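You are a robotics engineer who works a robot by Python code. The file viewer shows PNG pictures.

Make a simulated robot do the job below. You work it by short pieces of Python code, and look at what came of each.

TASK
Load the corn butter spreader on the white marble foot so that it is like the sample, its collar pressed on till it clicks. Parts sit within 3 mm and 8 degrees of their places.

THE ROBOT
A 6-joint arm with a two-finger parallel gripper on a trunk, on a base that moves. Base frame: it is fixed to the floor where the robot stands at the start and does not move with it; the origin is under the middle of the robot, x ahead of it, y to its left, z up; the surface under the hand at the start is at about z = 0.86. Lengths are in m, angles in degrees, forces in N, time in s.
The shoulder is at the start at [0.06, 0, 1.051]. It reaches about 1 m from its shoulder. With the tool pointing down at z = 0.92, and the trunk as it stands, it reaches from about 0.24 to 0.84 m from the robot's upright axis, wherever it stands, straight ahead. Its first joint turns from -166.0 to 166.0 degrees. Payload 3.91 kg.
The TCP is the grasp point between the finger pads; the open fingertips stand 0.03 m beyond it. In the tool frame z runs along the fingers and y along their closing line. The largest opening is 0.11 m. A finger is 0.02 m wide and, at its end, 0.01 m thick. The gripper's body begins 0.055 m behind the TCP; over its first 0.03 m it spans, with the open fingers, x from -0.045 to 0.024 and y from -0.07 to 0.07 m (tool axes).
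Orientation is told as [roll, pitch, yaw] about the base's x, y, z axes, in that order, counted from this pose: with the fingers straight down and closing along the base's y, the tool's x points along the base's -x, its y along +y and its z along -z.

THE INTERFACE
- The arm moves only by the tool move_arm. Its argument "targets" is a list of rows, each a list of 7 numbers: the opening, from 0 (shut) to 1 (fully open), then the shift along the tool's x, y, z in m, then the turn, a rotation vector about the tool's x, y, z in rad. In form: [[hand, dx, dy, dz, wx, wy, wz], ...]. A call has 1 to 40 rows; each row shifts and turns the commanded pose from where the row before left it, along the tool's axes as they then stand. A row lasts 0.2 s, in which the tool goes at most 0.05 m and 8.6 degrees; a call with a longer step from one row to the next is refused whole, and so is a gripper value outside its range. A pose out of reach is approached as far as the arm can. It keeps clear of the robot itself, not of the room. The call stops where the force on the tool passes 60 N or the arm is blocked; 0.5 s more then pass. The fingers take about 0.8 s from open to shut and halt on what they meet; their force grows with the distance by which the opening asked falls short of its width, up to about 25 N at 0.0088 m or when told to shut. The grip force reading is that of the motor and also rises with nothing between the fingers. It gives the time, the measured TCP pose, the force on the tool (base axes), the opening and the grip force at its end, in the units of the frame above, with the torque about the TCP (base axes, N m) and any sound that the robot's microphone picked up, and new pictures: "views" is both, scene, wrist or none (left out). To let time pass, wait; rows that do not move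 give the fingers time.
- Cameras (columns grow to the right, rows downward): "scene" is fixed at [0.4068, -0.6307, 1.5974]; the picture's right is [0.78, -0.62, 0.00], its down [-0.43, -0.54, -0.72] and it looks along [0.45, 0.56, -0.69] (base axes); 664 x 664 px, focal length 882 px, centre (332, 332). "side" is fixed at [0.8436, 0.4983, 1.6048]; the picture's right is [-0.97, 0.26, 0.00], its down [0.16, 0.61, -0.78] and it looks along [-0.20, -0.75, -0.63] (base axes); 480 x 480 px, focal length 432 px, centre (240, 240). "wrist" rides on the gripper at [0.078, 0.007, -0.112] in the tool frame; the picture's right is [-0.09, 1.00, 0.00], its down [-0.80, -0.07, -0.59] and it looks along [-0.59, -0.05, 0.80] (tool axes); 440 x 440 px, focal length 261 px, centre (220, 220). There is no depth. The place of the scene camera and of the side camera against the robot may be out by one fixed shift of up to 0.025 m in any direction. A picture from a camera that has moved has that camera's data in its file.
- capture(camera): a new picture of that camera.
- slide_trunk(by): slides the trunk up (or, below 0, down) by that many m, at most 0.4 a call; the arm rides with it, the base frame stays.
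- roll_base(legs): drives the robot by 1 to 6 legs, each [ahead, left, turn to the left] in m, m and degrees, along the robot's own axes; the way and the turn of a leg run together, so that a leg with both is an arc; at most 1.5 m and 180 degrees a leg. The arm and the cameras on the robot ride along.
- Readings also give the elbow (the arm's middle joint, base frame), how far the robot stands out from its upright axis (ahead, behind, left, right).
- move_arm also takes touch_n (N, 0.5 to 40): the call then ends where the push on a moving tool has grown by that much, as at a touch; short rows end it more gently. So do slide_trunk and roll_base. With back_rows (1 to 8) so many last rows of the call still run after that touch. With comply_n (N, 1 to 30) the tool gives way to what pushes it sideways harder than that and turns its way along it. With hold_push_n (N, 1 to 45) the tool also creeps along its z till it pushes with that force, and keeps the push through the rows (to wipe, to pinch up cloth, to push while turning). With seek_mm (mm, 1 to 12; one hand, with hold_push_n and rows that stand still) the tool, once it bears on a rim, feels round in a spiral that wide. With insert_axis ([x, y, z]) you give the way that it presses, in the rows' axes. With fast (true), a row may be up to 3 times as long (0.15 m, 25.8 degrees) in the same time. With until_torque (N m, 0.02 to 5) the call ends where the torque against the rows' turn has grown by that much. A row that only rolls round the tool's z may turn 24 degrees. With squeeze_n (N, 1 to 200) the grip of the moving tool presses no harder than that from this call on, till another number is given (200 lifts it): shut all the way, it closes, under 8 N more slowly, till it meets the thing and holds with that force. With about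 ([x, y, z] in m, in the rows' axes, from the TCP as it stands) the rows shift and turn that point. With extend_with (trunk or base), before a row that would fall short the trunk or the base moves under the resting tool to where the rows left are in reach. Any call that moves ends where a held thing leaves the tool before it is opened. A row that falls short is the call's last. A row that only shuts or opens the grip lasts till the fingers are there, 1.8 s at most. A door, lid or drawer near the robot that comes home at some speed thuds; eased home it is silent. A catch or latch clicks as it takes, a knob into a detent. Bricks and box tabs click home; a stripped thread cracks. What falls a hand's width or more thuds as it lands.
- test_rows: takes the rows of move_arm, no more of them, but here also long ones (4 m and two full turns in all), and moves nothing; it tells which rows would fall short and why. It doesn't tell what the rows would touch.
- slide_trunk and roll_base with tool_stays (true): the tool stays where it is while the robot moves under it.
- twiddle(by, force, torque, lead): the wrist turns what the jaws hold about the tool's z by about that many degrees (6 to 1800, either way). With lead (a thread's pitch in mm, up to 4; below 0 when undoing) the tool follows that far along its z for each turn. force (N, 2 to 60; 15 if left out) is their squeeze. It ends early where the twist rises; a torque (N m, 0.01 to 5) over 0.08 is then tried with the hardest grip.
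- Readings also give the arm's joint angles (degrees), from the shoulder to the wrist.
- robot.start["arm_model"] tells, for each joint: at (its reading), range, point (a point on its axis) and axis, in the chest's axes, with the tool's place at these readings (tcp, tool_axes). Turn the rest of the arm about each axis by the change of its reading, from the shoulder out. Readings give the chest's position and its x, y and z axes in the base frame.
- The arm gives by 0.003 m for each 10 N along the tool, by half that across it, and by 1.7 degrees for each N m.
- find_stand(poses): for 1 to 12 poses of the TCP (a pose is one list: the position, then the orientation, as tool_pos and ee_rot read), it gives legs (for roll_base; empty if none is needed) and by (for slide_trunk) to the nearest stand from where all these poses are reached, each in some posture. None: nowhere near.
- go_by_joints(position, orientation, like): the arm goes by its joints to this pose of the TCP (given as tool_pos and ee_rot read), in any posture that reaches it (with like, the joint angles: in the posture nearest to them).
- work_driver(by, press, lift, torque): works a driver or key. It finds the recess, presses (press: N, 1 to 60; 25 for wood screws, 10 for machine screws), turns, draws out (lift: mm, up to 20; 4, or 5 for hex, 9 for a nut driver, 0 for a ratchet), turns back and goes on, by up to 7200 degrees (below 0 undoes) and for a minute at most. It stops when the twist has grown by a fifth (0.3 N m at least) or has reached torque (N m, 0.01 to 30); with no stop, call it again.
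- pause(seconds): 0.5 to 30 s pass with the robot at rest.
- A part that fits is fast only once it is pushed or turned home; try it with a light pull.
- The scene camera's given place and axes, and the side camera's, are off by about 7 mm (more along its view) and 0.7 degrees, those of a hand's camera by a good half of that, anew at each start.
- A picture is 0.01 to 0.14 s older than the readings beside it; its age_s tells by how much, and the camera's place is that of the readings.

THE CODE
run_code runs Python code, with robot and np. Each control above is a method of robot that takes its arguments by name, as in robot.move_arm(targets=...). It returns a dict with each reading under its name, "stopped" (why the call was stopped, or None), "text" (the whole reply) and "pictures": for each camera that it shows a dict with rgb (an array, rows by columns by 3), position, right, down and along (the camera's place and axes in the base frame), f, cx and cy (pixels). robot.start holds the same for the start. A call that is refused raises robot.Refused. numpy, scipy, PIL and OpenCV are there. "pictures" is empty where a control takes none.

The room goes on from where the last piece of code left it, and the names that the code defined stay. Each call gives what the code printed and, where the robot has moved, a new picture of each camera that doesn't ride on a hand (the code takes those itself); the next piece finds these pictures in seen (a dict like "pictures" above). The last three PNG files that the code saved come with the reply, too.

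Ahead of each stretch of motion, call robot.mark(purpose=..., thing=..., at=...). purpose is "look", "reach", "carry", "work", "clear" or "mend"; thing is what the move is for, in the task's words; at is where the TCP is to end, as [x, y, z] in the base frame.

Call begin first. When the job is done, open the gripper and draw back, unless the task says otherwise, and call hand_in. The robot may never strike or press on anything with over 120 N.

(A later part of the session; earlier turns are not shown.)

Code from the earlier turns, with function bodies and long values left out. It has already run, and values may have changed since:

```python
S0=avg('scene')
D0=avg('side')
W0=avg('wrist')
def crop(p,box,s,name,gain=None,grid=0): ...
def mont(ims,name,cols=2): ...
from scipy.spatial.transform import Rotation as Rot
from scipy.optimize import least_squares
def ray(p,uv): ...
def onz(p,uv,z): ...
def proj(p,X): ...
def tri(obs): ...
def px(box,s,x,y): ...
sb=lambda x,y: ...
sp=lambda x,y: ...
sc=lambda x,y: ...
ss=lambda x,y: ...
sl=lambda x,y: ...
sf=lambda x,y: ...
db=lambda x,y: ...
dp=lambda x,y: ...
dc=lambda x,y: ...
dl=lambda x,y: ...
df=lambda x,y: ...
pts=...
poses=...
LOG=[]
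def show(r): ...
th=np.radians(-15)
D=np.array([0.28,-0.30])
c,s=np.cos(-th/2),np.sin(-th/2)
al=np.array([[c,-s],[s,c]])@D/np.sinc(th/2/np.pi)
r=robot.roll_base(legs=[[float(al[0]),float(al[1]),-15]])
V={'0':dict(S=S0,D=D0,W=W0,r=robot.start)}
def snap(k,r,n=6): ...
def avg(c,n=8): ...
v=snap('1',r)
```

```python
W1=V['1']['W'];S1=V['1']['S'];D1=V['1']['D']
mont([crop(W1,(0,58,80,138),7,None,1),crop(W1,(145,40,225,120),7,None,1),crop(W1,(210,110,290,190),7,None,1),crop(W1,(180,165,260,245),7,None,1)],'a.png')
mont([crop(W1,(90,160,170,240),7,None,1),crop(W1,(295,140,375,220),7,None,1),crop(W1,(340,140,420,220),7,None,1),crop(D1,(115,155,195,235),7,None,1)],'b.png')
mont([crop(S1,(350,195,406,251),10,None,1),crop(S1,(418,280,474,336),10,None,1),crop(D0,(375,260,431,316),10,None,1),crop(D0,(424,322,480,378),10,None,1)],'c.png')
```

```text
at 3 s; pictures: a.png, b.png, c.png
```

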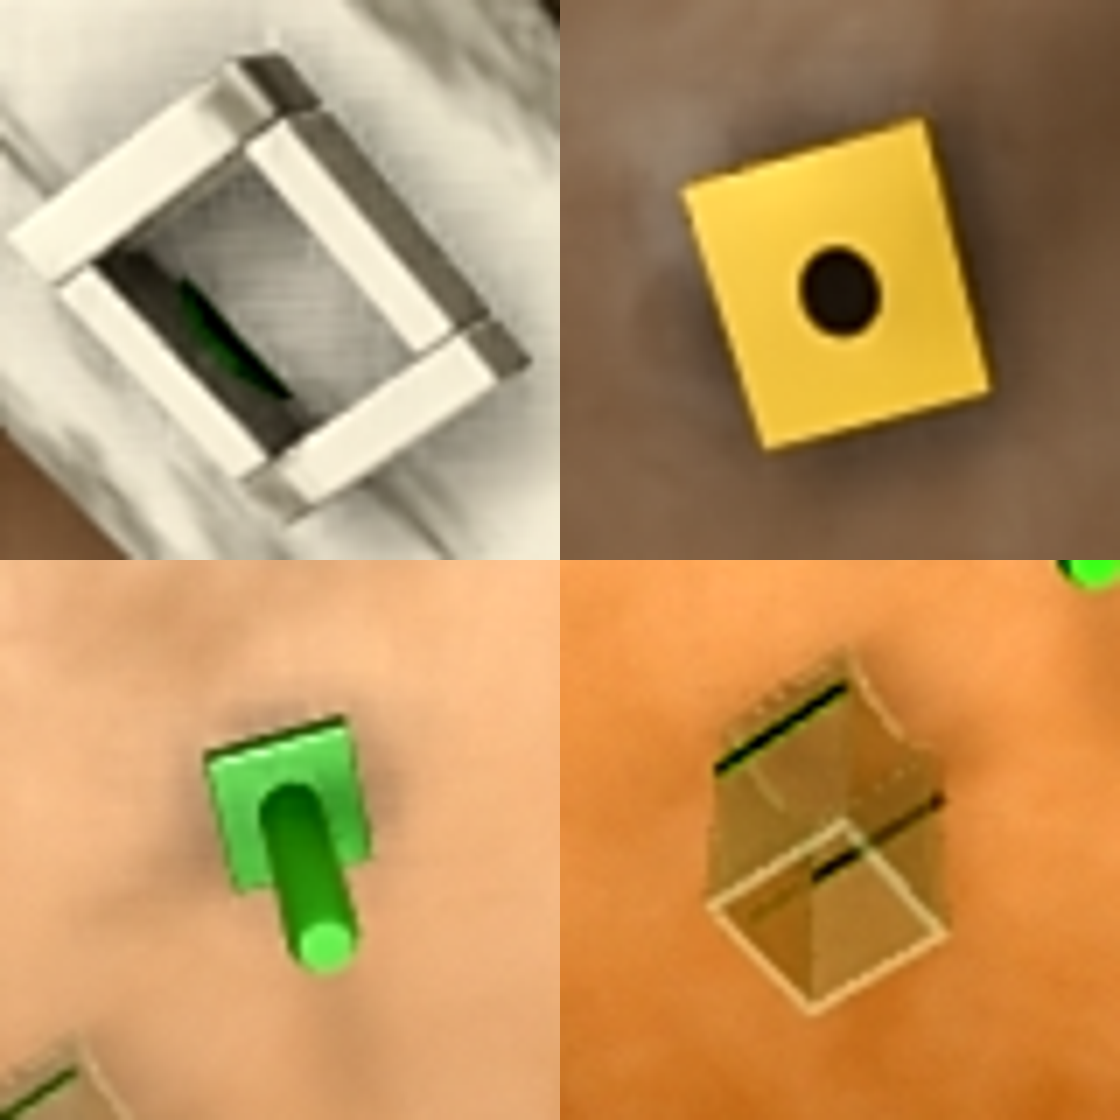

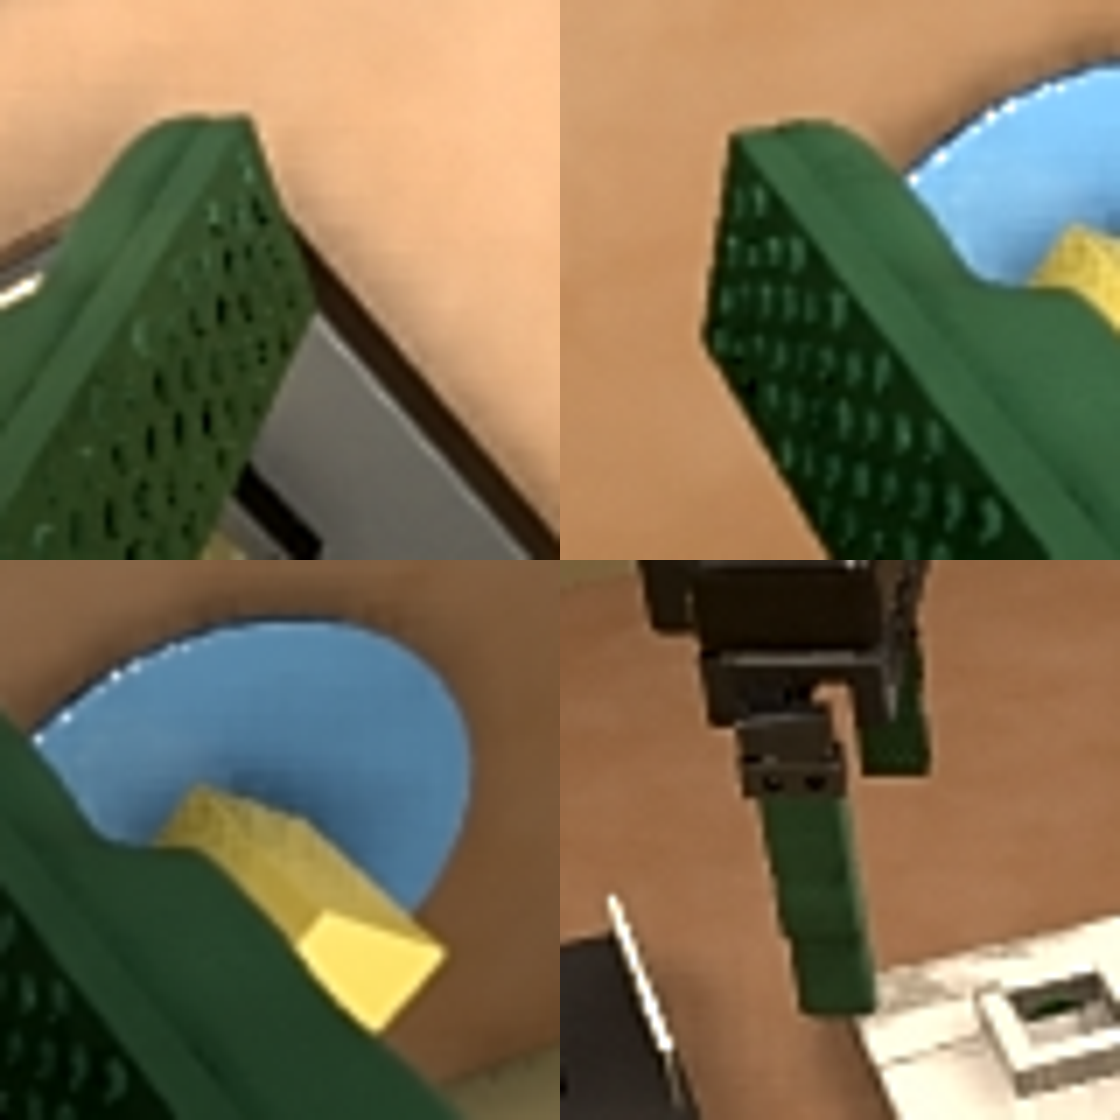

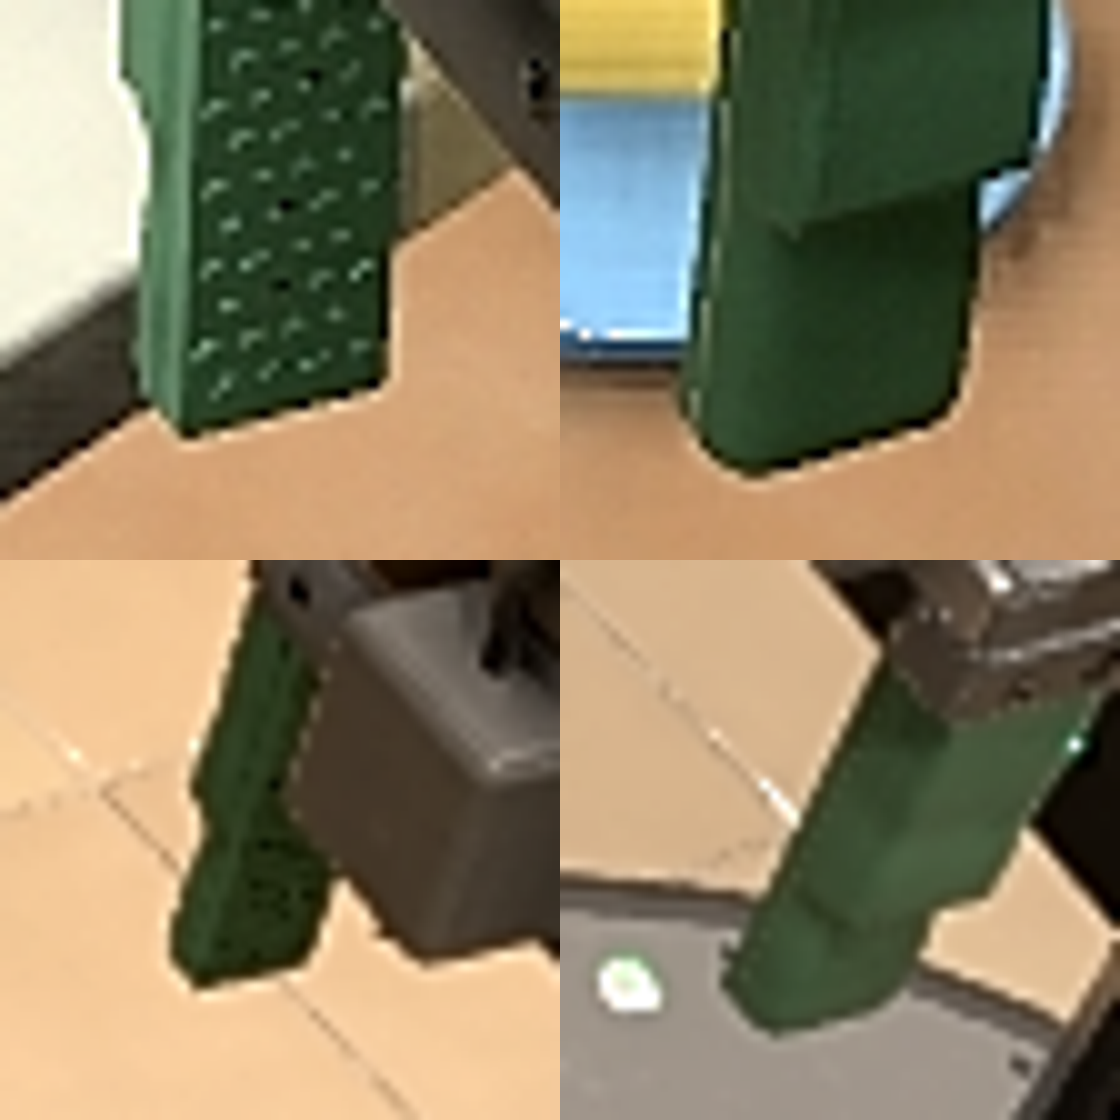

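```python
R0=np.diag([-1.,1,-1])
def Rtool(rpy): return Rot.from_euler('xyz',rpy,degrees=True).as_matrix()@R0
def camR(p):
    M=np.stack([p['right'],p['down'],p['along']],1); u,s,vt=np.linalg.svd(M); return u@vt
for k in V:
    r=V[k]['r'];Rt=Rtool(r['ee_rot']);print(Rt.T@(V[k]['W']['position']-np.array(r['tool_pos'])),'\n',(Rt.T@camR(V[k]['W'])).T)
RM=Rot.from_matrix([Rtool(V[k]['r']['ee_rot']).T@camR(V[k]['W']) for k in V]).mean().as_matrix(); TM=np.array([0.078,0.007,-0.112])
PR={}  # name:(prior,sigma)
def par(n,v,s): PR[n]=(np.atleast_1d(np.array(v,float)),np.broadcast_to(np.array(s,float),np.atleast_1d(v).shape).copy())
d2r=np.pi/180
par('shift',[0,0,0],0.012)
for c in 'SD': par('cam'+c,[0]*6,[.007]*3+[.7*d2r]*3); par('k'+c,[0,0],[0.03,0.004])
par('camW',[0]*6,[.003]*3+[.4*d2r]*3); par('kW',[0,0],[0.03,0.004])
par('fing',[0.01,0.03],[0.0005,0.0005]); par('table',0.865,0.02)
# objects: x,y,yaw(deg), then sizes
par('col',[0.775,-0.273,-6,0.023,0.014],[.1,.1,20,.01,.01])
par('but',[1.017,-0.046,-38,0.0155,0.07,0.01],[.1,.1,20,.01,.03,.02])
par('pus',[0.889,-0.215,-3,0.015,0.006,0.075],[.1,.1,20,.01,.01,.03])
par('slv',[0.95,-0.29,15,0.018,0.075,0.0165],[.1,.1,20,.01,.03,.01])
par('foot',[0.729,-0.458,7.5,0.075,0.075,0.016,0.03,0.02,0.032],[.1,.1,20,.03,.03,.02,.02,.02,.02])
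def corner(o,hx,hy,z,q):
    c,s=np.cos(o[2]*d2r),np.sin(o[2]*d2r)
    return np.array([o[0]+c*hx-s*hy,o[1]+s*hx+c*hy,q['table'][0]+z])
def toolpose(q,k):
    r=V[k]['r']; e=q['t'+k]
    return np.array(r['tool_pos'])+e[:3],Rot.from_rotvec(e[3:]).as_matrix()@Rtool(r['ee_rot'])
def point(q,k,spec):
    n,sx,sy=spec[:3]
    if n=='fing':
        t,Rt=toolpose(q,k); return t+Rt@np.array([sx*q['fing'][0],sy*V[k]['r']['gripper_width']/2,q['fing'][1]])
    if n=='colT': o=q['col'];return corner(o,sx*o[3],sy*o[3],o[4],q)
    if n=='colB': o=q['col'];return corner(o,sx*o[3],sy*o[3],0,q)
    if n=='butT': o=q['but'];return corner(o,sx*o[3],sy*o[3],o[4],q)
    if n=='butB': o=q['but'];return corner(o,sx*o[3],sy*o[3],o[5],q)
    if n=='pusT': o=q['pus'];return corner(o,sx*o[3],sy*o[3],o[4],q)
    if n=='pusB': o=q['pus'];return corner(o,sx*o[3],sy*o[3],0,q)
    if n=='pusS': o=q['pus'];return corner(o,0,0,o[5],q)
    if n=='slvT': o=q['slv'];return corner(o,sx*o[3],sy*o[3],o[4],q)
    if n=='slvI': o=q['slv'];return corner(o,sx*o[5],sy*o[5],o[4],q)
    if n=='slvB': o=q['slv'];return corner(o,sx*o[3],sy*o[3],0,q)
    if n=='footT': o=q['foot'];return corner(o,sx*o[3],sy*o[4],o[5],q)
    if n=='footB': o=q['foot'];return corner(o,sx*o[3],sy*o[4],0,q)
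    if n=='sockO': o=q['foot'];return corner(o,sx*o[6],sy*o[6],o[8],q)
    if n=='sockOB': o=q['foot'];return corner(o,sx*o[6],sy*o[6],o[5],q)
    if n=='sockI': o=q['foot'];return corner(o,sx*o[7],sy*o[7],o[8],q)
    if n in EXTRA: return EXTRA[n](q,k,sx,sy)
    if n.startswith('T_'): return np.array([*q[n],q['table'][0]])
    return q[n]
EXTRA={}
def cam(q,k,c):
    e=q['cam'+c]; p=V[k][c]
    if c=='W':
        t,Rt=toolpose(q,k); pos=t+Rt@(TM+e[:3]); R=Rt@Rot.from_rotvec(e[3:]).as_matrix()@RM
    else:
        pos=np.array(p['position'])+e[:3]+q['shift']; R=Rot.from_rotvec(e[3:]).as_matrix()@camR(p)
    return dict(position=pos,right=R[:,0],down=R[:,1],along=R[:,2],R=R,f=p['f']*(1+q['k'+c][1]),cx=p['cx'],cy=p['cy'],k=q['k'+c][0],rgb=p['rgb'])
def pj(C,X):
    Y=(np.asarray(X)-C['position'])@C['R']; n=Y[...,:2]/Y[...,2:]
    n=n*(1+C['k']*(n**2).sum(-1,keepdims=True))
    return n*C['f']+[C['cx'],C['cy']]
def bp(C,uv,z):
    m=(np.array(uv,float)-[C['cx'],C['cy']])/C['f']; n=m.copy()
    for i in range(8): n=m/(1+C['k']*(n@n))
    d=C['R']@np.array([*n,1]); return C['position']+d*(z-C['position'][2])/d[2]
OBS=[]
def ob(k,c,n,sx,sy,uv,s=0.4): OBS.append((k,c,(n,sx,sy),np.array(uv,float),s))
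def addview(k): par('t'+k,[0]*6,[.0006]*3+[.1*d2r]*3)
Q={}
def solve(verbose=True,thr=1.0):
    global Q
    names=list(PR); idx=np.cumsum([0]+[len(PR[n][0]) for n in names])
    x0=np.concatenate([PR[n][0] for n in names]); sg=np.concatenate([PR[n][1] for n in names])
    xi=np.concatenate([Q[n] if n in Q and len(Q[n])==len(PR[n][0]) else PR[n][0] for n in names])
    un=lambda u:{n:(x0+u*sg)[idx[i]:idx[i+1]] for i,n in enumerate(names)}
    def f(u):
        q=un(u); cs={}; out=[u]
        for k in V:
            if 't'+k in q:
                t,Rt=toolpose(q,k); out.append((t+Rt@TM-V[k]['W']['position'])/0.0007)
                out.append(Rot.from_matrix(Rt@RM@camR(V[k]['W']).T).as_rotvec()/(.1*d2r))
        for k,c,spec,uv,s in OBS:
            if (k,c) not in cs: cs[k,c]=cam(q,k,c)
            e=(pj(cs[k,c],point(q,k,spec))-uv)/s
            out.append(e/(1+(e@e)/9)**.25)
        return np.concatenate(out)
    res=least_squares(f,(xi-x0)/sg,method='lm'); Q=un(res.x)
    sd=np.sqrt(np.diag(np.linalg.inv(res.jac.T@res.jac)))*sg
    if verbose:
        print('cost',res.cost,len(OBS))
        for i,n in enumerate(names):
            if verbose is True or n in verbose: print(n,Q[n],'+-',sd[idx[i]:idx[i+1]])
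        for k,c,spec,uv,s in OBS:
            e=pj(cam(Q,k,c),point(Q,k,spec))-uv
            if np.linalg.norm(e)>thr: print('  res',k,c,spec,e)
addview('0');addview('1')
for n,sx,sy,key in [('butT',-1,1,'but1'),('butT',1,1,'but2'),('butT',1,-1,'but3'),('butT',-1,-1,'but4'),('butB',-1,-1,'but4b'),('pusS',0,0,'push_top'),('pusT',-1,1,'push1'),('pusT',-1,-1,'push2'),('pusT',1,-1,'push3'),
  ('colT',0,0,'col_hole'),('colT',-1,1,'col1'),('colT',1,1,'col2'),('colT',1,-1,'col3'),('colT',-1,-1,'col4'),('slvT',-1,1,'sl1'),('slvT',1,1,'sl2'),('slvT',1,-1,'sl3'),('slvT',-1,-1,'sl4'),('sockO',1,1,'sock_o1'),('sockO',-1,1,'sock_o2'),('footT',1,1,'foot1')]:
    ob('0','S',n,sx,sy,pts[key][0]); ob('0','D',n,sx,sy,pts[key][1],0.8 if n=='slvT' else 0.4)
ob('0','S','butB',1,-1,sb(352,452));ob('0','D','butB',-1,1,db(335,442))
ob('0','S','pusB',-1,-1,sp(819,529));ob('0','D','pusB',1,1,dp(760,438));ob('0','S','colB',-1,-1,sc(229,1072));ob('0','D','colB',1,1,dc(187,952))
ob('0','S','slvB',-1,1,sl(142,715),.6);ob('0','S','slvB',-1,-1,sl(440,872),.6)
for sx,sy,uv in [(1,-1,df(65,263)),(-1,-1,df(712,112)),(-1,1,df(950,492))]: ob('0','D','footT',sx,sy,uv)
ob('0','D','footB',1,1,df(265,735),.6); ob('0','D','sockOB',1,1,df(400,479))
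ob('0','S','sockI',1,1,sf(468,270));ob('0','S','sockO',1,-1,sf(865,490))
wf=lambda x,y:px((0,58),7,x,y); wc=lambda x,y:px((145,40),7,x-560,y); wp=lambda x,y:px((210,110),7,x,y-560); wl=lambda x,y:px((180,165),7,x-560,y-560); wb=lambda x,y:px((340,140),7,x,y-560)
for n,sx,sy,uv in [('sockO',-1,1,wf(233,60)),('sockO',-1,-1,wf(8,238)),('sockO',1,1,wf(498,378)),('sockO',1,-1,wf(283,524)),('sockOB',-1,1,wf(281,52)),('sockOB',1,1,wf(533,362)),
  ('sockI',-1,1,wf(244,147)),('sockI',-1,-1,wf(91,263)),('sockI',1,1,wf(417,355)),('sockI',1,-1,wf(272,458)),
  ('footT',1,1,(370/3,372/3)),('footT',1,-1,(149/3,504/3)),('footT',-1,1,(106/3,5/3)),
  ('colT',-1,-1,wc(682,190)),('colT',-1,1,wc(924,116)),('colT',1,1,wc(992,390)),('colT',1,-1,wc(765,452)),('colT',0,0,wc(839,291)),
  ('pusT',-1,-1,wp(206,765)),('pusT',-1,1,wp(348,726)),('pusT',1,1,wp(374,856)),('pusT',1,-1,wp(237,894)),('pusS',0,0,wp(326,946)),
  ('slvT',-1,-1,wl(704,906)),('slvT',-1,1,wl(845,815)),('slvT',1,1,wl(951,935)),('slvT',1,-1,wl(811,1019)),
  ('butT',-1,1,wb(448,955)),('butT',1,1,wb(378,1035)),('butT',-1,-1,wb(325,911)),('butB',-1,-1,wb(200,782))]: ob('1','W',n,sx,sy,uv)
ob('0','W','colT',0,0,(12,265.5),.7)
ob('1','W','fing',1,-1,px((90,160),7,248,114));ob('1','W','fing',-1,-1,px((90,160),7,320,305),.7);ob('1','W','fing',1,1,px((295,140),7,171,133));ob('1','W','fing',-1,1,px((295,140),7,141,345))
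ob('1','S','fing',1,1,px((350,195),10,186,440));ob('1','S','fing',-1,1,px((350,195),10,386,385));ob('1','S','fing',1,-1,px((418,280),10,120,405),.8)
ob('0','D','fing',-1,-1,px((375,260),10,197,432));ob('0','D','fing',1,-1,px((375,260),10,305,408));ob('0','D','fing',-1,1,px((424,322),10,162,425),.7);ob('1','D','fing',1,-1,px((115,155),7,371,215))
par('T_c',[0.49,0.01],.1)
ob('0','S','T_c',0,0,(8,469),1);ob('0','D','T_c',0,0,(333,345),1);ob('0','W','T_c',0,0,(95,110),1)
solve()
```

```text
[ 0.0773  0.0082 -0.1107] 
 [[-0.0873  0.9962 -0.0016]
 [-0.8018 -0.0712 -0.5933]
 [-0.5912 -0.0505  0.8049]]
[ 0.0782  0.0061 -0.113 ] 
 [[-0.0884  0.9961 -0.0006]
 [-0.8012 -0.0714 -0.5941]
 [-0.5919 -0.052   0.8044]]
cost 74.25271622506315 103
shift [-0.007   0.0095 -0.0031] +- [0.0048 0.0049 0.005 ]
camS [ 0.0009  0.0012 -0.0042 -0.0065  0.0016 -0.0038] +- [0.005  0.005  0.0051 0.0028 0.0023 0.0022]
kS [-0.0047  0.0027] +- [0.0158 0.0036]
camD [-0.0033  0.002   0.0032  0.0097 -0.001  -0.0074] +- [0.005  0.005  0.0051 0.0023 0.0028 0.0021]
kD [ 0.0101 -0.002 ] +- [0.0162 0.0036]
camW [-0.0044 -0.0014  0.0055 -0.0005 -0.0017  0.0075] +- [0.0005 0.0004 0.0007 0.0023 0.0024 0.0018]
kW [-0.001  -0.0002] +- [0.0031 0.003 ]
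fing [0.0096 0.0298] +- [0.0001 0.0005]
table [0.8573] +- [0.0013]
col [ 0.7643 -0.2646 -6.6749  0.0229  0.0131] +- [0.0008 0.0007 0.2808 0.0001 0.0005]
but [  1.0089  -0.0401 -38.2476   0.0155   0.0672   0.0082] +- [0.0011 0.001  0.5036 0.0001 0.001  0.001 ]
pus [ 0.8803 -0.2074 -4.5845  0.0154  0.006   0.0753] +- [0.0009 0.0008 0.5246 0.0001 0.0005 0.0007]
slv [ 0.9404 -0.2842 16.3943  0.019   0.0763  0.0165] +- [0.001  0.0008 0.3958 0.0001 0.0006 0.01  ]
foot [ 0.717  -0.4502  7.3203  0.0744  0.0742  0.0183  0.0295  0.0197  0.034 ] +- [0.0009 0.0011 0.1598 0.0004 0.0004 0.0008 0.0002 0.0002 0.0008]
t0 [ 0.0004  0.0004 -0.0004 -0.0003 -0.      0.0005] +- [0.0004 0.0005 0.0004 0.0012 0.0012 0.0012]
t1 [-0.0002 -0.0002  0.0003  0.0004 -0.0001 -0.0006] +- [0.0004 0.0005 0.0004 0.0011 0.0012 0.0012]
T_c [0.4855 0.0161] +- [0.0012 0.0013]
  res 0 D ('slvT', -1, 1) [ 0.8492 -0.9562]
  res 0 D ('slvT', 1, -1) [-0.7818  0.6522]
  res 1 W ('butT', 1, 1) [-3.9275  4.5596]
  res 1 S ('fing', 1, -1) [-0.9528 -0.7776]
  res 0 D ('fing', -1, 1) [-0.8942 -0.7091]
  res 0 S ('T_c', 0, 0) [-0.4212 -1.3174]
  res 0 D ('T_c', 0, 0) [ 2.6845 -3.0287]
  res 0 W ('T_c', 0, 0) [-0.939   0.9673]
at 3 s; pictures: none, as the robot has not moved
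```

```python
OBS=[o for o in OBS if not (o[:3]==('1','W',('butT',1,1)) or o[:3]==('0','D',('T_c',0,0)))]
solve(['slv','foot','table'])
CUR=dict(p=toolpose(Q,'1')[0],R=toolpose(Q,'1')[1],g=1.0)
def plan(way,yaw=None,g=None,v=0.2,w=35,blend=0.03,gspan=(0,0.8),rspan=(0,1),R1=None,nmin=2,acc=0.5):
    """rows along a corner-rounded path from CUR through the waypoints"""
    pts_=[CUR['p']]+[np.array(x,float) for x in way]
    path=[pts_[0]]
    for i in range(1,len(pts_)-1):
        a,b,c=pts_[i-1:i+2]; bl=blend[i-1] if np.ndim(blend) else blend
        la=np.linalg.norm(a-b);lc=np.linalg.norm(c-b)
        A=b+(a-b)/la*min(bl,la*(0.999 if i==1 else .5)); C=b+(c-b)/lc*min(bl,lc*(0.999 if i==len(pts_)-2 else .5))
        for t in np.linspace(0,1,20): path.append((1-t)**2*A+2*t*(1-t)*b+t*t*C)
    path.append(pts_[-1]); path=np.array(path)
    s=np.r_[0,np.cumsum(np.linalg.norm(np.diff(path,axis=0),axis=1)+1e-12)]; L=s[-1]
    if R1 is None: R1=CUR['R'] if yaw is None else Rtool([0,0,yaw])
    rv=Rot.from_matrix(R1@CUR['R'].T).as_rotvec()
    g1=CUR['g'] if g is None else g
    T=L/v+v/acc if L>v*v/acc else 2*np.sqrt(L/acc)
    n=max(nmin,int(np.ceil(T/0.2)))
    while True:
        tt=np.linspace(0,1,400); fr=min(0.5,max(0.15,(v/acc)/(n*0.2)))
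        vel=np.minimum(1,np.minimum(tt,1-tt)/fr); cum=np.cumsum(vel);cum=(cum-cum[0])/(cum[-1]-cum[0])
        u=np.interp(np.arange(1,n+1)/n,tt,cum)
        rows=[];p=CUR['p'];R=CUR['R']
        for x in u:
            pn=np.array([np.interp(x*L,s,path[:,j]) for j in range(3)])
            Rn=Rot.from_rotvec(rv*np.clip((x-rspan[0])/(rspan[1]-rspan[0]),0,1)).as_matrix()@CUR['R']
            gn=CUR['g']+(g1-CUR['g'])*np.clip((x-gspan[0])/(gspan[1]-gspan[0]),0,1)
            rows.append([float(gn),*map(float,R.T@(pn-p)),*map(float,Rot.from_matrix(R.T@Rn).as_rotvec())]);p,R=pn,Rn
        a=np.array(rows)
        if np.linalg.norm(a[:,1:4],axis=1).max()<0.049 and np.linalg.norm(a[:,4:],axis=1).max()<min(8.5,w*0.2)*d2r: break
        n+=1
    return rows,dict(p=p,R=R,g=g1)
def meas(r,n=1):
    W=robot.capture(camera='wrist')['pictures']['wrist']; Rt=Rtool(r['ee_rot'])
    return (np.array(r['tool_pos'])+W['position']-Rt@TM)/2,Rt
def run(rows,end,**kw):
    r=robot.move_arm(targets=rows,**kw); show(r)
    p,Rt=meas(r)
    if r['stopped'] or 'hold_push_n' in kw or 'comply_n' in kw: CUR.update(p=p,R=Rt,g=end['g'])
    else: CUR.update(end)
    print('stopped:',r['stopped'],'cmd',end['p'],'meas',p)
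    return r
def go(way,yaw=None,g=None,pre=[],post=[],opts={},**kw):
    rows,end=plan(way,yaw,g,**kw)
    if post: end['g']=post[-1][0]
    return run(pre+rows+post,end,**opts)
o=Q['slv']
robot.mark(purpose='reach',thing='clear sleeve of the butter spreader',at=[float(o[0]),float(o[1]),0.935])
rows,end=plan([[o[0],o[1],1.04],[o[0],o[1],0.99]],o[2],0.6,blend=0.05)
print(len(rows),robot.test_rows(targets=rows)['text'])
r=run(rows,end)
v=snap('2',r);addview('2')
crop(v['W'],(0,0,440,300),3,'a.png')
crop(v['W'],(160,90,290,220),8,'b.png',1)
```

```text
cost 46.10954660586748 101
table [0.8576] +- [0.0013]
slv [ 0.9405 -0.2842 16.397   0.019   0.0761  0.0165] +- [0.001  0.0008 0.3958 0.0001 0.0006 0.01  ]
foot [ 0.717  -0.4503  7.3243  0.0745  0.0743  0.018   0.0295  0.0198  0.0337] +- [0.0009 0.0011 0.1597 0.0004 0.0004 0.0008 0.0002 0.0002 0.0008]
  res 0 D ('slvT', -1, 1) [ 0.8203 -0.8807]
  res 0 D ('slvT', 1, -1) [-0.8324  0.7458]
  res 1 S ('fing', 1, -1) [-0.9076 -0.805 ]
  res 0 D ('fing', -1, 1) [-0.8379 -0.7447]
  res 0 S ('T_c', 0, 0) [-0.6876 -1.003 ]
  res 0 W ('T_c', 0, 0) [-1.3779  0.7116]
8 every row is in reach
clock: 5.4 | tool_pos: [0.9379, -0.2838, 0.9896] | ee_rot: [0.0, 0.4, 16.3] | ft_force: [-0.1, 1.2, 0.0] | moment: [-0.02, -0.01, 0.04] | gripper_width: 0.0661 | finger_force: 0.1 | joint angles: [-23.8, 47.3, 0.0, 65.1, 0.0, 67.8, -7.5] | joints allow a turn about the tool's z of: [180.0, -160.0] | robot x, y, heading: [0.2821, -0.2973, -14.9] | chest position: [0.2812, -0.2945, 1.0496]
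stopped: None cmd [ 0.9405 -0.2842  0.99  ] meas [ 0.9386 -0.2836  0.9894]
at 5 s; pictures: scene, side, a.png, b.png
```

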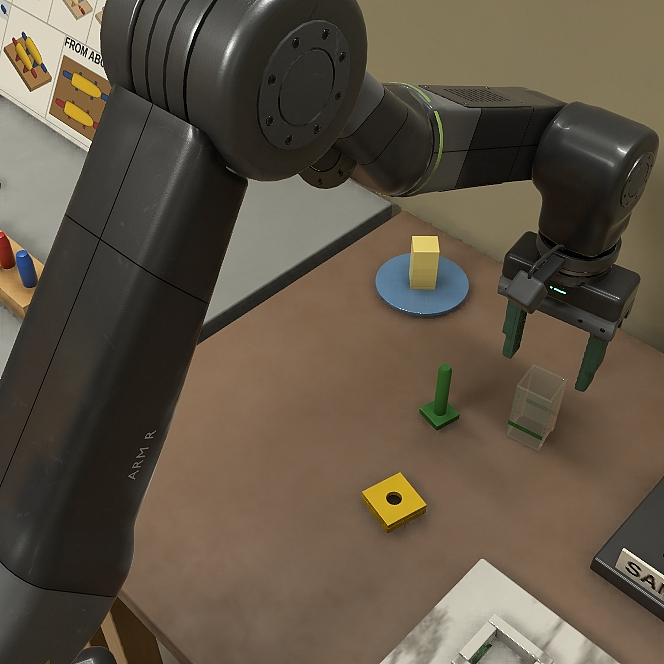

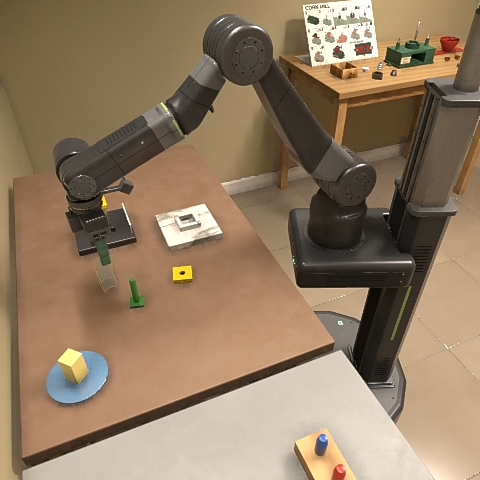

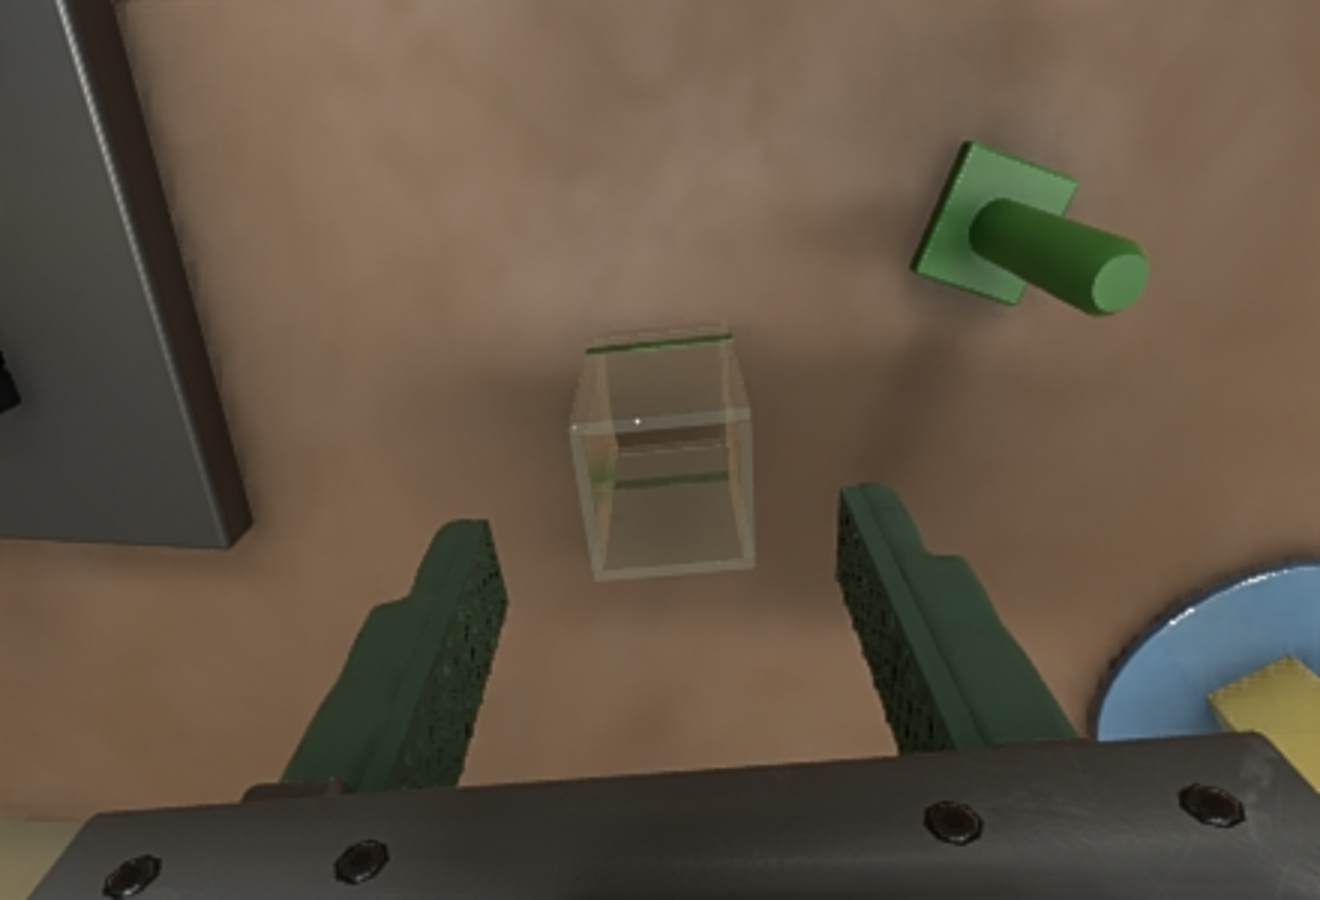

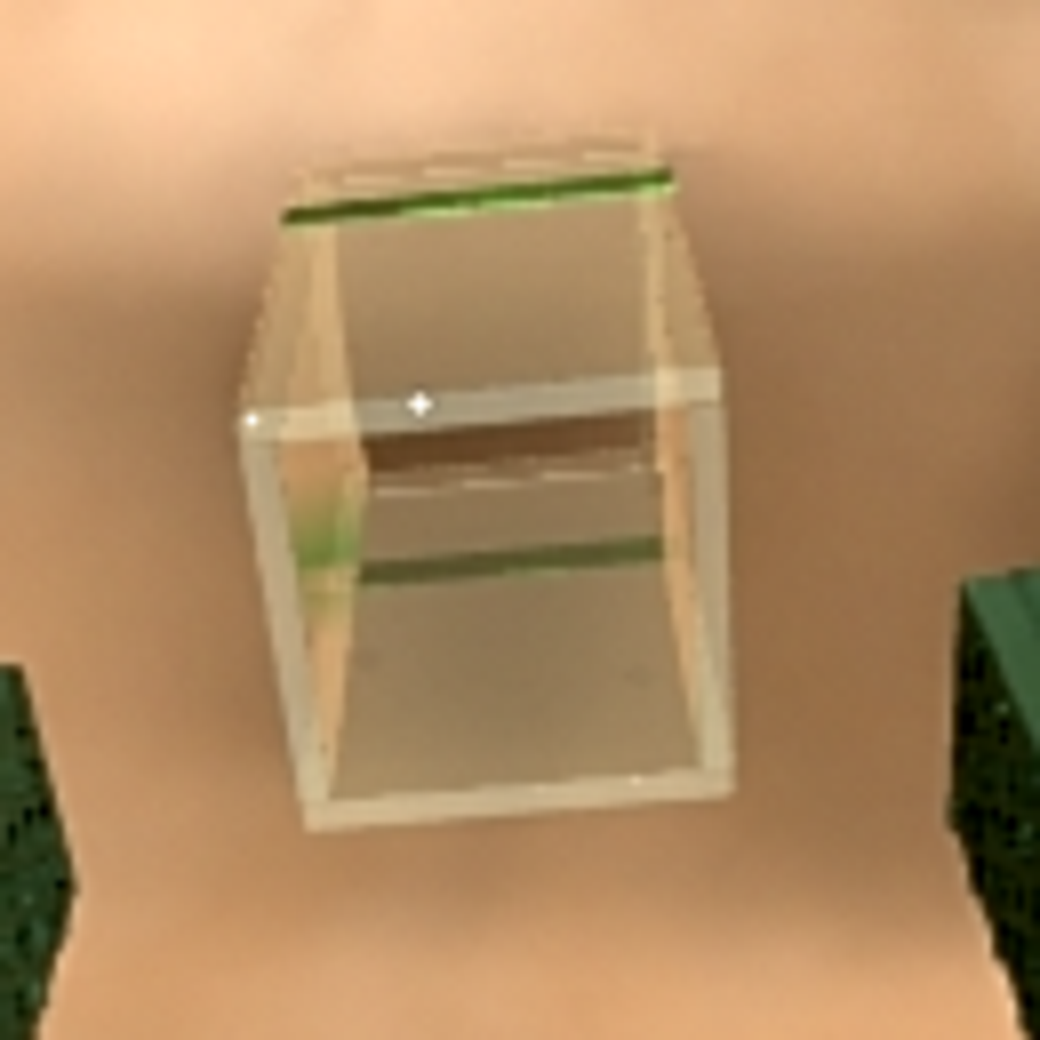

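```python
w2=lambda x,y:px((160,90),8,x,y)
for n,sx,sy,uv in [('slvT',-1,-1,w2(237,409)),('slvT',-1,1,w2(722,365)),('slvT',1,1,w2(735,796)),('slvT',1,-1,w2(306,832)),
 ('slvI',-1,-1,w2(274,441)),('slvI',-1,1,w2(689,403)),('slvI',1,1,w2(704,769)),('slvI',1,-1,w2(331,802)),
 ('fing',1,-1,w2(22,663)),('fing',-1,-1,w2(78,885)),('fing',1,1,w2(959,582)),('fing',-1,1,w2(946,820))]: ob('2','W',n,sx,sy,uv,0.3)
from PIL import ImageDraw
def over(k,c,box,s,specs,gain=1,polys=[]):
    C=cam(Q,k,c); im=crop(C,box,s,None,gain); d=ImageDraw.Draw(im)
    for sp_ in specs:
        for sx,sy in ([(0,0)] if sp_=='pusS' else [(1,1),(1,-1),(-1,-1),(-1,1)]):
            u=(pj(C,point(Q,k,(sp_,sx,sy)))-box[:2])*s; d.ellipse([u[0]-2,u[1]-2,u[0]+2,u[1]+2],fill=(255,0,0))
    for pl in polys:
        u=(pj(C,np.array(pl))-box[:2])*s; d.line([tuple(x) for x in u]+[tuple(u[0])],fill=(0,80,255))
    return im
solve(['slv','camW','table','t2','kW'])
over('2','W',(290,30,400,120),10,['pusT','pusS','pusB']).save('a.png')
over('2','S',(490,320,610,410),9,['fing','slvT']).save('b.png')
```

```text
cost 55.61725439219485 113
camW [-0.0049 -0.0016  0.0062 -0.0005 -0.0021  0.0054] +- [0.0004 0.0003 0.0007 0.0019 0.0021 0.0014]
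kW [-0.0039 -0.0025] +- [0.0029 0.0029]
table [0.8588] +- [0.0011]
slv [ 0.9397 -0.2833 16.4504  0.0191  0.0759  0.0164] +- [0.0006 0.0004 0.1834 0.0001 0.0006 0.0001]
t2 [ 0.0008 -0.0001 -0.0002 -0.001  -0.0014  0.0004] +- [0.0004 0.0004 0.0004 0.0012 0.0012 0.0012]
  res 0 D ('slvT', -1, 1) [ 0.9411 -0.8915]
  res 0 D ('slvT', 1, -1) [-0.831   0.7232]
  res 1 S ('fing', 1, -1) [-0.8482 -0.6144]
  res 0 S ('T_c', 0, 0) [-0.7972 -1.144 ]
  res 0 W ('T_c', 0, 0) [-1.6389  0.8643]
at 5 s; pictures: a.png, b.png
```

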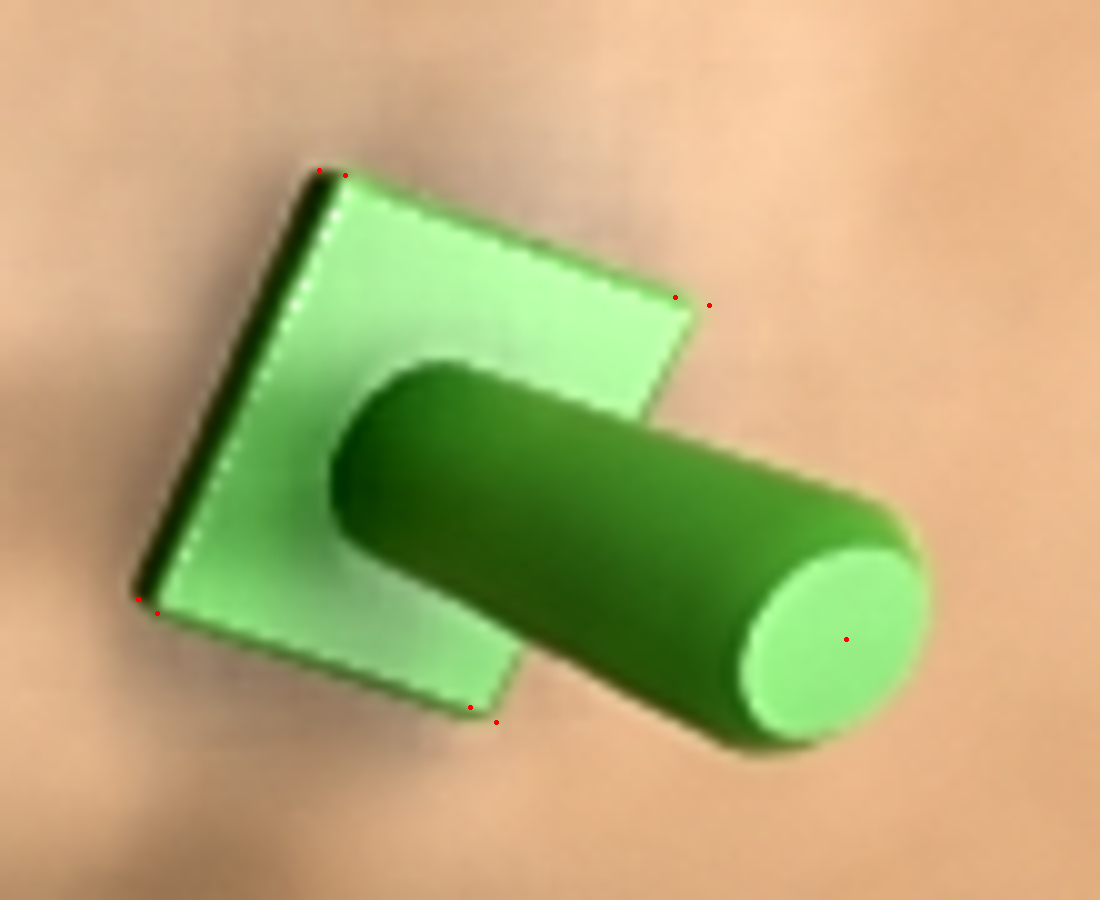

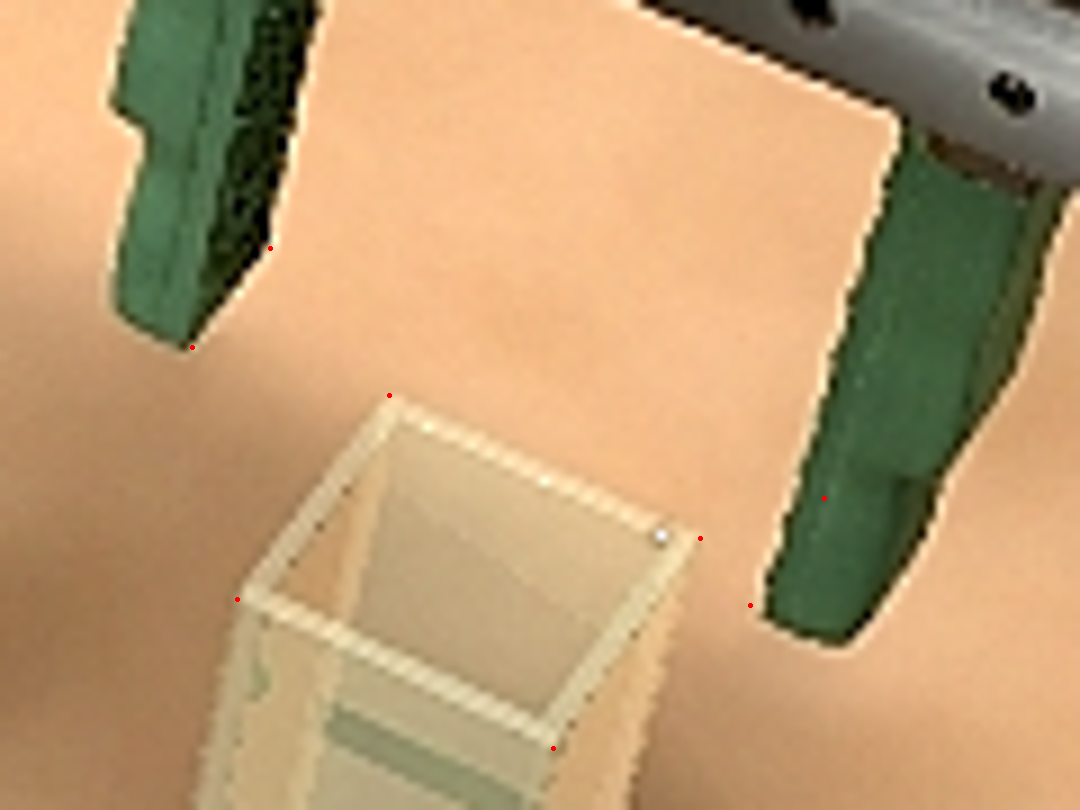

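```python
par('fing',[0.01,0.03,0.0],[0.0005,0.0005,0.001])
_point=point
def point(q,k,spec):
    n,sx,sy=spec[:3]
    if n=='fing':
        t,Rt=toolpose(q,k); return t+Rt@np.array([sx*q['fing'][0],sy*(V[k]['r']['gripper_width']/2+q['fing'][2]),q['fing'][1]])
    return _point(q,k,spec)
a=lambda x,y:px((290,30),10,x,y)
for n,sx,sy,uv in [('pusB',-1,-1,a(315,165)),('pusB',1,-1,a(130,599)),('pusT',-1,1,a(705,305)),('pusT',1,1,a(490,724)),('pusT',-1,-1,a(344,171)),('pusT',1,-1,a(152,614)),('pusS',0,0,a(834,643))]: ob('2','W',n,sx,sy,uv,0.3)
a=lambda x,y:px((490,320),9,x,y)
ob('2','S','fing',1,1,a(187,353));ob('2','S','fing',-1,1,a(269,248));ob('2','S','fing',1,-1,a(758,615))
solve()
print(toolpose(Q,'2'))
```

```text
cost 54.54919750280994 123
shift [-0.0075  0.0089 -0.0055] +- [0.0048 0.0049 0.0049]
camS [ 0.0013  0.0009 -0.0048 -0.0031 -0.001  -0.0018] +- [0.0049 0.0049 0.005  0.0023 0.0019 0.0018]
kS [-0.0134  0.0022] +- [0.015  0.0036]
camD [-0.0039  0.0022  0.003   0.0067 -0.0015 -0.0076] +- [0.005  0.0049 0.005  0.002  0.0026 0.0019]
kD [-0.0013 -0.0009] +- [0.0157 0.0035]
camW [-0.0032 -0.0015  0.0038 -0.0004 -0.004   0.0059] +- [0.0004 0.0003 0.0008 0.0017 0.0018 0.0014]
kW [-0.0014 -0.0007] +- [0.0027 0.0026]
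fing [0.0097 0.0299 0.0007] +- [0.0001 0.0005 0.0002]
table [0.8602] +- [0.0009]
col [ 0.7635 -0.2642 -6.5592  0.0229  0.0128] +- [0.0005 0.0005 0.2717 0.0001 0.0005]
but [  1.0076  -0.0395 -38.4861   0.0155   0.067    0.0084] +- [0.0008 0.0007 0.4993 0.0001 0.0008 0.0009]
pus [ 0.8792 -0.207  -4.8532  0.0155  0.0061  0.0747] +- [0.0005 0.0005 0.2411 0.0001 0.0004 0.0005]
slv [ 0.9392 -0.2834 16.4095  0.0191  0.076   0.0165] +- [0.0005 0.0004 0.1813 0.0001 0.0005 0.0001]
foot [ 0.7165 -0.4496  7.388   0.0743  0.0742  0.018   0.0295  0.0197  0.0336] +- [0.0007 0.0007 0.1431 0.0003 0.0004 0.0007 0.0001 0.0002 0.0008]
t0 [ 0.0003  0.0003 -0.0005 -0.0004  0.0002  0.0002] +- [0.0004 0.0004 0.0004 0.0012 0.0012 0.0011]
t1 [-0.0005  0.      0.0005  0.0004  0.0002 -0.0004] +- [0.0004 0.0004 0.0004 0.0011 0.0011 0.0011]
T_c [0.4847 0.0151] +- [0.0012 0.0015]
t2 [ 0.001  -0.     -0.0003 -0.0004 -0.0018  0.0002] +- [0.0004 0.0004 0.0004 0.0011 0.0011 0.0011]
  res 0 D ('slvT', -1, 1) [ 0.9525 -0.9302]
  res 0 D ('slvT', 1, -1) [-0.895   0.6635]
  res 0 S ('T_c', 0, 0) [-0.8527 -1.3042]
  res 0 W ('T_c', 0, 0) [-1.8961  0.9323]
(array([ 0.9389, -0.2838,  0.9893]), array([[-0.9597, -0.2808, -0.0049],
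       [-0.2808,  0.9598, -0.0023],
       [ 0.0053, -0.0009, -1.    ]]))
at 5 s; pictures: none, as the robot has not moved
```

```python
def tri2(obs):
    f=lambda X:np.concatenate([pj(C,X)-uv for C,uv in obs]); r=least_squares(f,[0.9,-0.4,0.9]); return r.x,r.fun
CD=cam(Q,'0','D'); a=lambda x,y:px((70,175),12,x,y)
zs=Q['table'][0]+Q['foot'][5]
cs=[bp(CD,a(*u),zs) for u in [(24,538),(105,908),(790,743)]]; print(cs); c0=(cs[0]+cs[2])/2; print('centre',c0)
def fitsq(C,uvs,sg,h,x0,fix=None):
    def f(x):
        c,s=np.cos(x[3]*d2r),np.sin(x[3]*d2r)
        e=[pj(C,np.array([x[0]+h*(c*sx-s*sy),x[1]+h*(s*sx+c*sy),x[2]]))-uv for uv,(sx,sy) in zip(uvs,sg)]
        if fix: e.append([(x[i]-v)*w for i,v,w in fix])
        return np.concatenate(e)
    r=least_squares(f,x0,x_scale=[.001,.001,.001,1]); return r.x,r.fun
print('collar top',fitsq(CD,[a(195,297),a(408,252),a(447,368),a(226,415)],[(1,-1),(-1,-1),(-1,1),(1,1)],0.023,[*c0[:2],0.96,7],[(1,c0[1],2000)]))
for z in [1.0,1.005,1.01,1.015,1.02]: print(z,(pj(CD,[c0[0],c0[1],z])-[70,175])*12)
crop(W1,(95,215,155,275),16,'a.png',1)
A=dict(rgb=D0['rgb'].mean(2,keepdims=True)+3*(D0['rgb']-D0['rgb'].mean(2,keepdims=True)*np.array([1.1,1,.9])))
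crop(dict(rgb=A['rgb']*1.8),(80,195,125,240),20,'b.png')
```

```text
[array([ 1.0268, -0.5543,  0.8782]), array([ 1.007 , -0.4114,  0.8782]), array([ 0.8608, -0.4293,  0.8782])]
centre [ 0.9438 -0.4918  0.8782]
collar top (array([ 0.9439, -0.4918,  0.9624,  7.6096]), array([ 0.1053,  0.3079,  0.076 ,  0.263 , -0.1956, -0.3361,  0.0129, -0.2313,  0.0038]))
1.0 [282.9467 185.9748]
1.005 [277.9067 166.0721]
1.01 [272.8378 146.0548]
1.015 [267.7397 125.9218]
1.02 [262.6122 105.6722]
at 5 s; pictures: a.png, b.png
```

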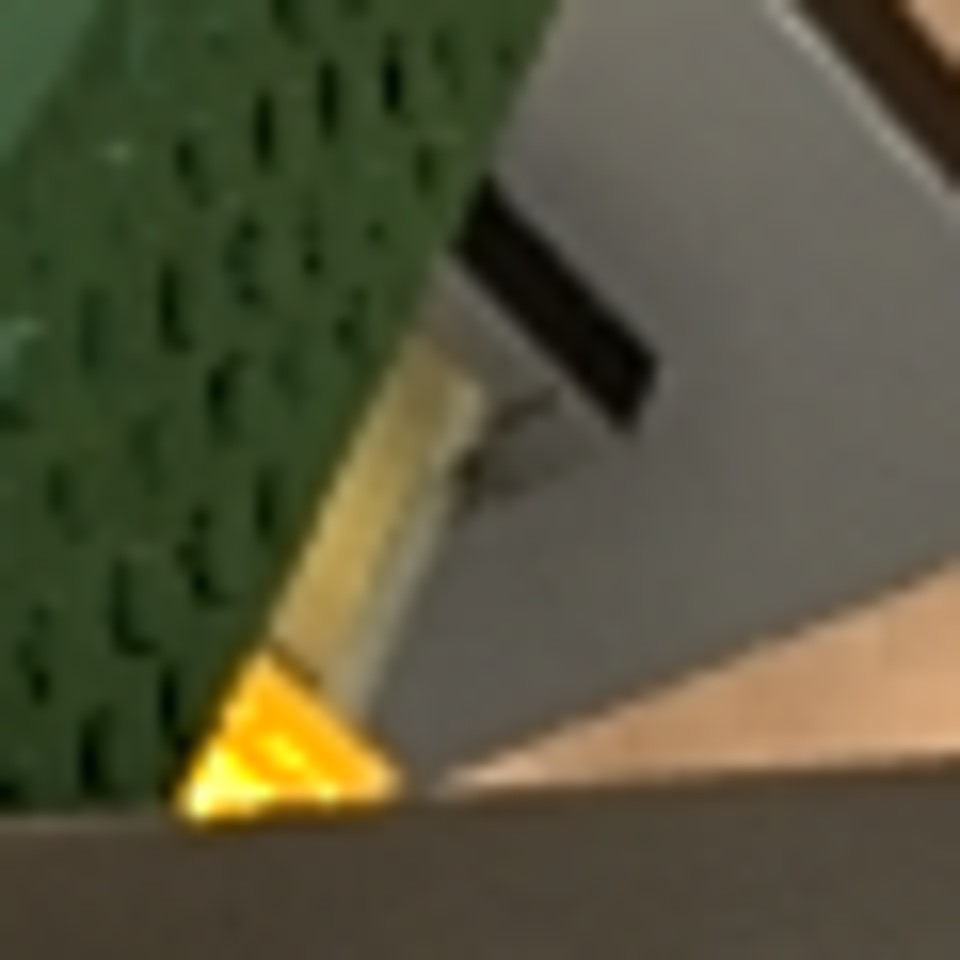

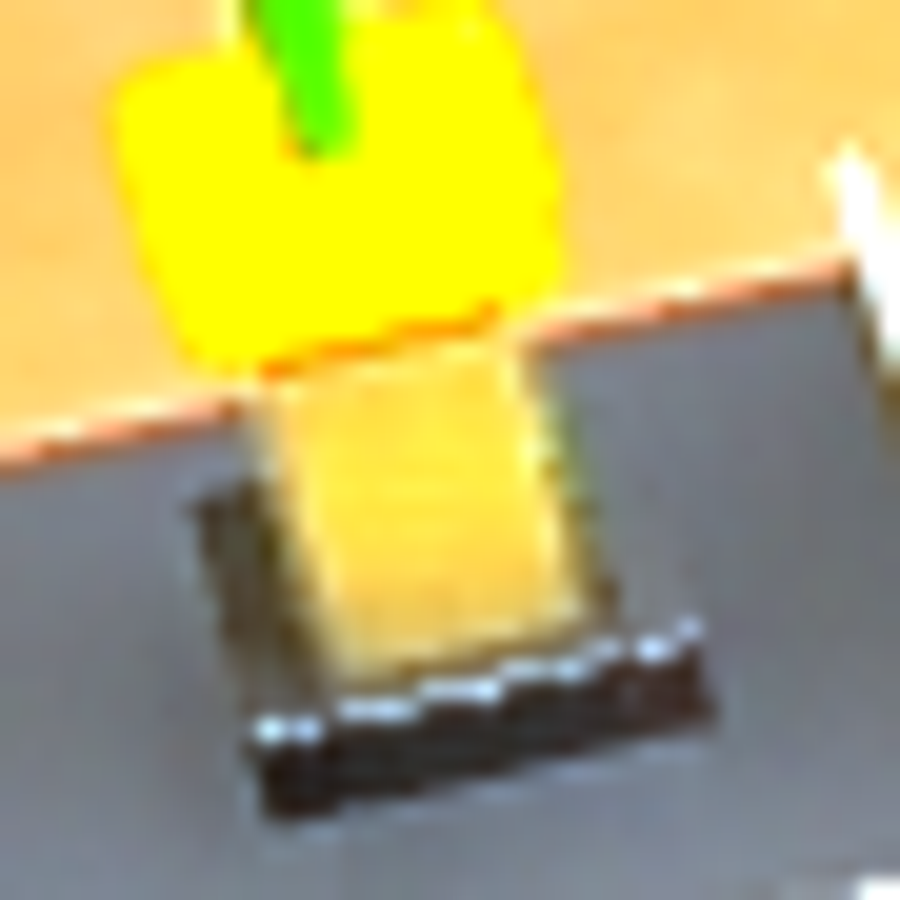

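```python
CUR['p']=toolpose(Q,'2')[0]
o=Q['slv']
robot.mark(purpose='reach',thing='clear sleeve of the butter spreader',at=[float(o[0]),float(o[1]),0.938])
r=go([[o[0],o[1],0.938]],g=0.47,v=0.1,post=[[0,0,0,0,0,0,0]],opts=dict(squeeze_n=12))
v=snap('3',r);addview('3');solve(['t3'],thr=3)
over('3','W',(130,90,310,270),6,['slvT','slvI','slvB','fing']).save('a.png')
over('3','S',(480,340,600,460),9,['slvT','slvB','fing']).save('b.png')
```

```text
clock: 7.9 | tool_pos: [0.9386, -0.2832, 0.9389] | ee_rot: [0.1, 0.2, 16.3] | ft_force: [-0.3, -0.1, 0.1] | moment: [-0.02, -0.02, -0.01] | gripper_width: 0.0378 | finger_force: 12.5 | joint angles: [-23.8, 51.0, 0.0, 67.3, 0.1, 61.8, -7.5] | joints allow a turn about the tool's z of: [180.0, -160.0] | robot x, y, heading: [0.2821, -0.2973, -14.9] | chest position: [0.2813, -0.2945, 1.0496]
stopped: None cmd [ 0.9392 -0.2834  0.938 ] meas [ 0.9395 -0.2834  0.9389]
cost 57.12564254971815 123
t3 [ 0.0008 -0.0002 -0.     -0.0003 -0.0001 -0.0005] +- [0.0005 0.0005 0.0005 0.0012 0.0012 0.0012]
at 8 s; pictures: scene, side, a.png, b.png
```

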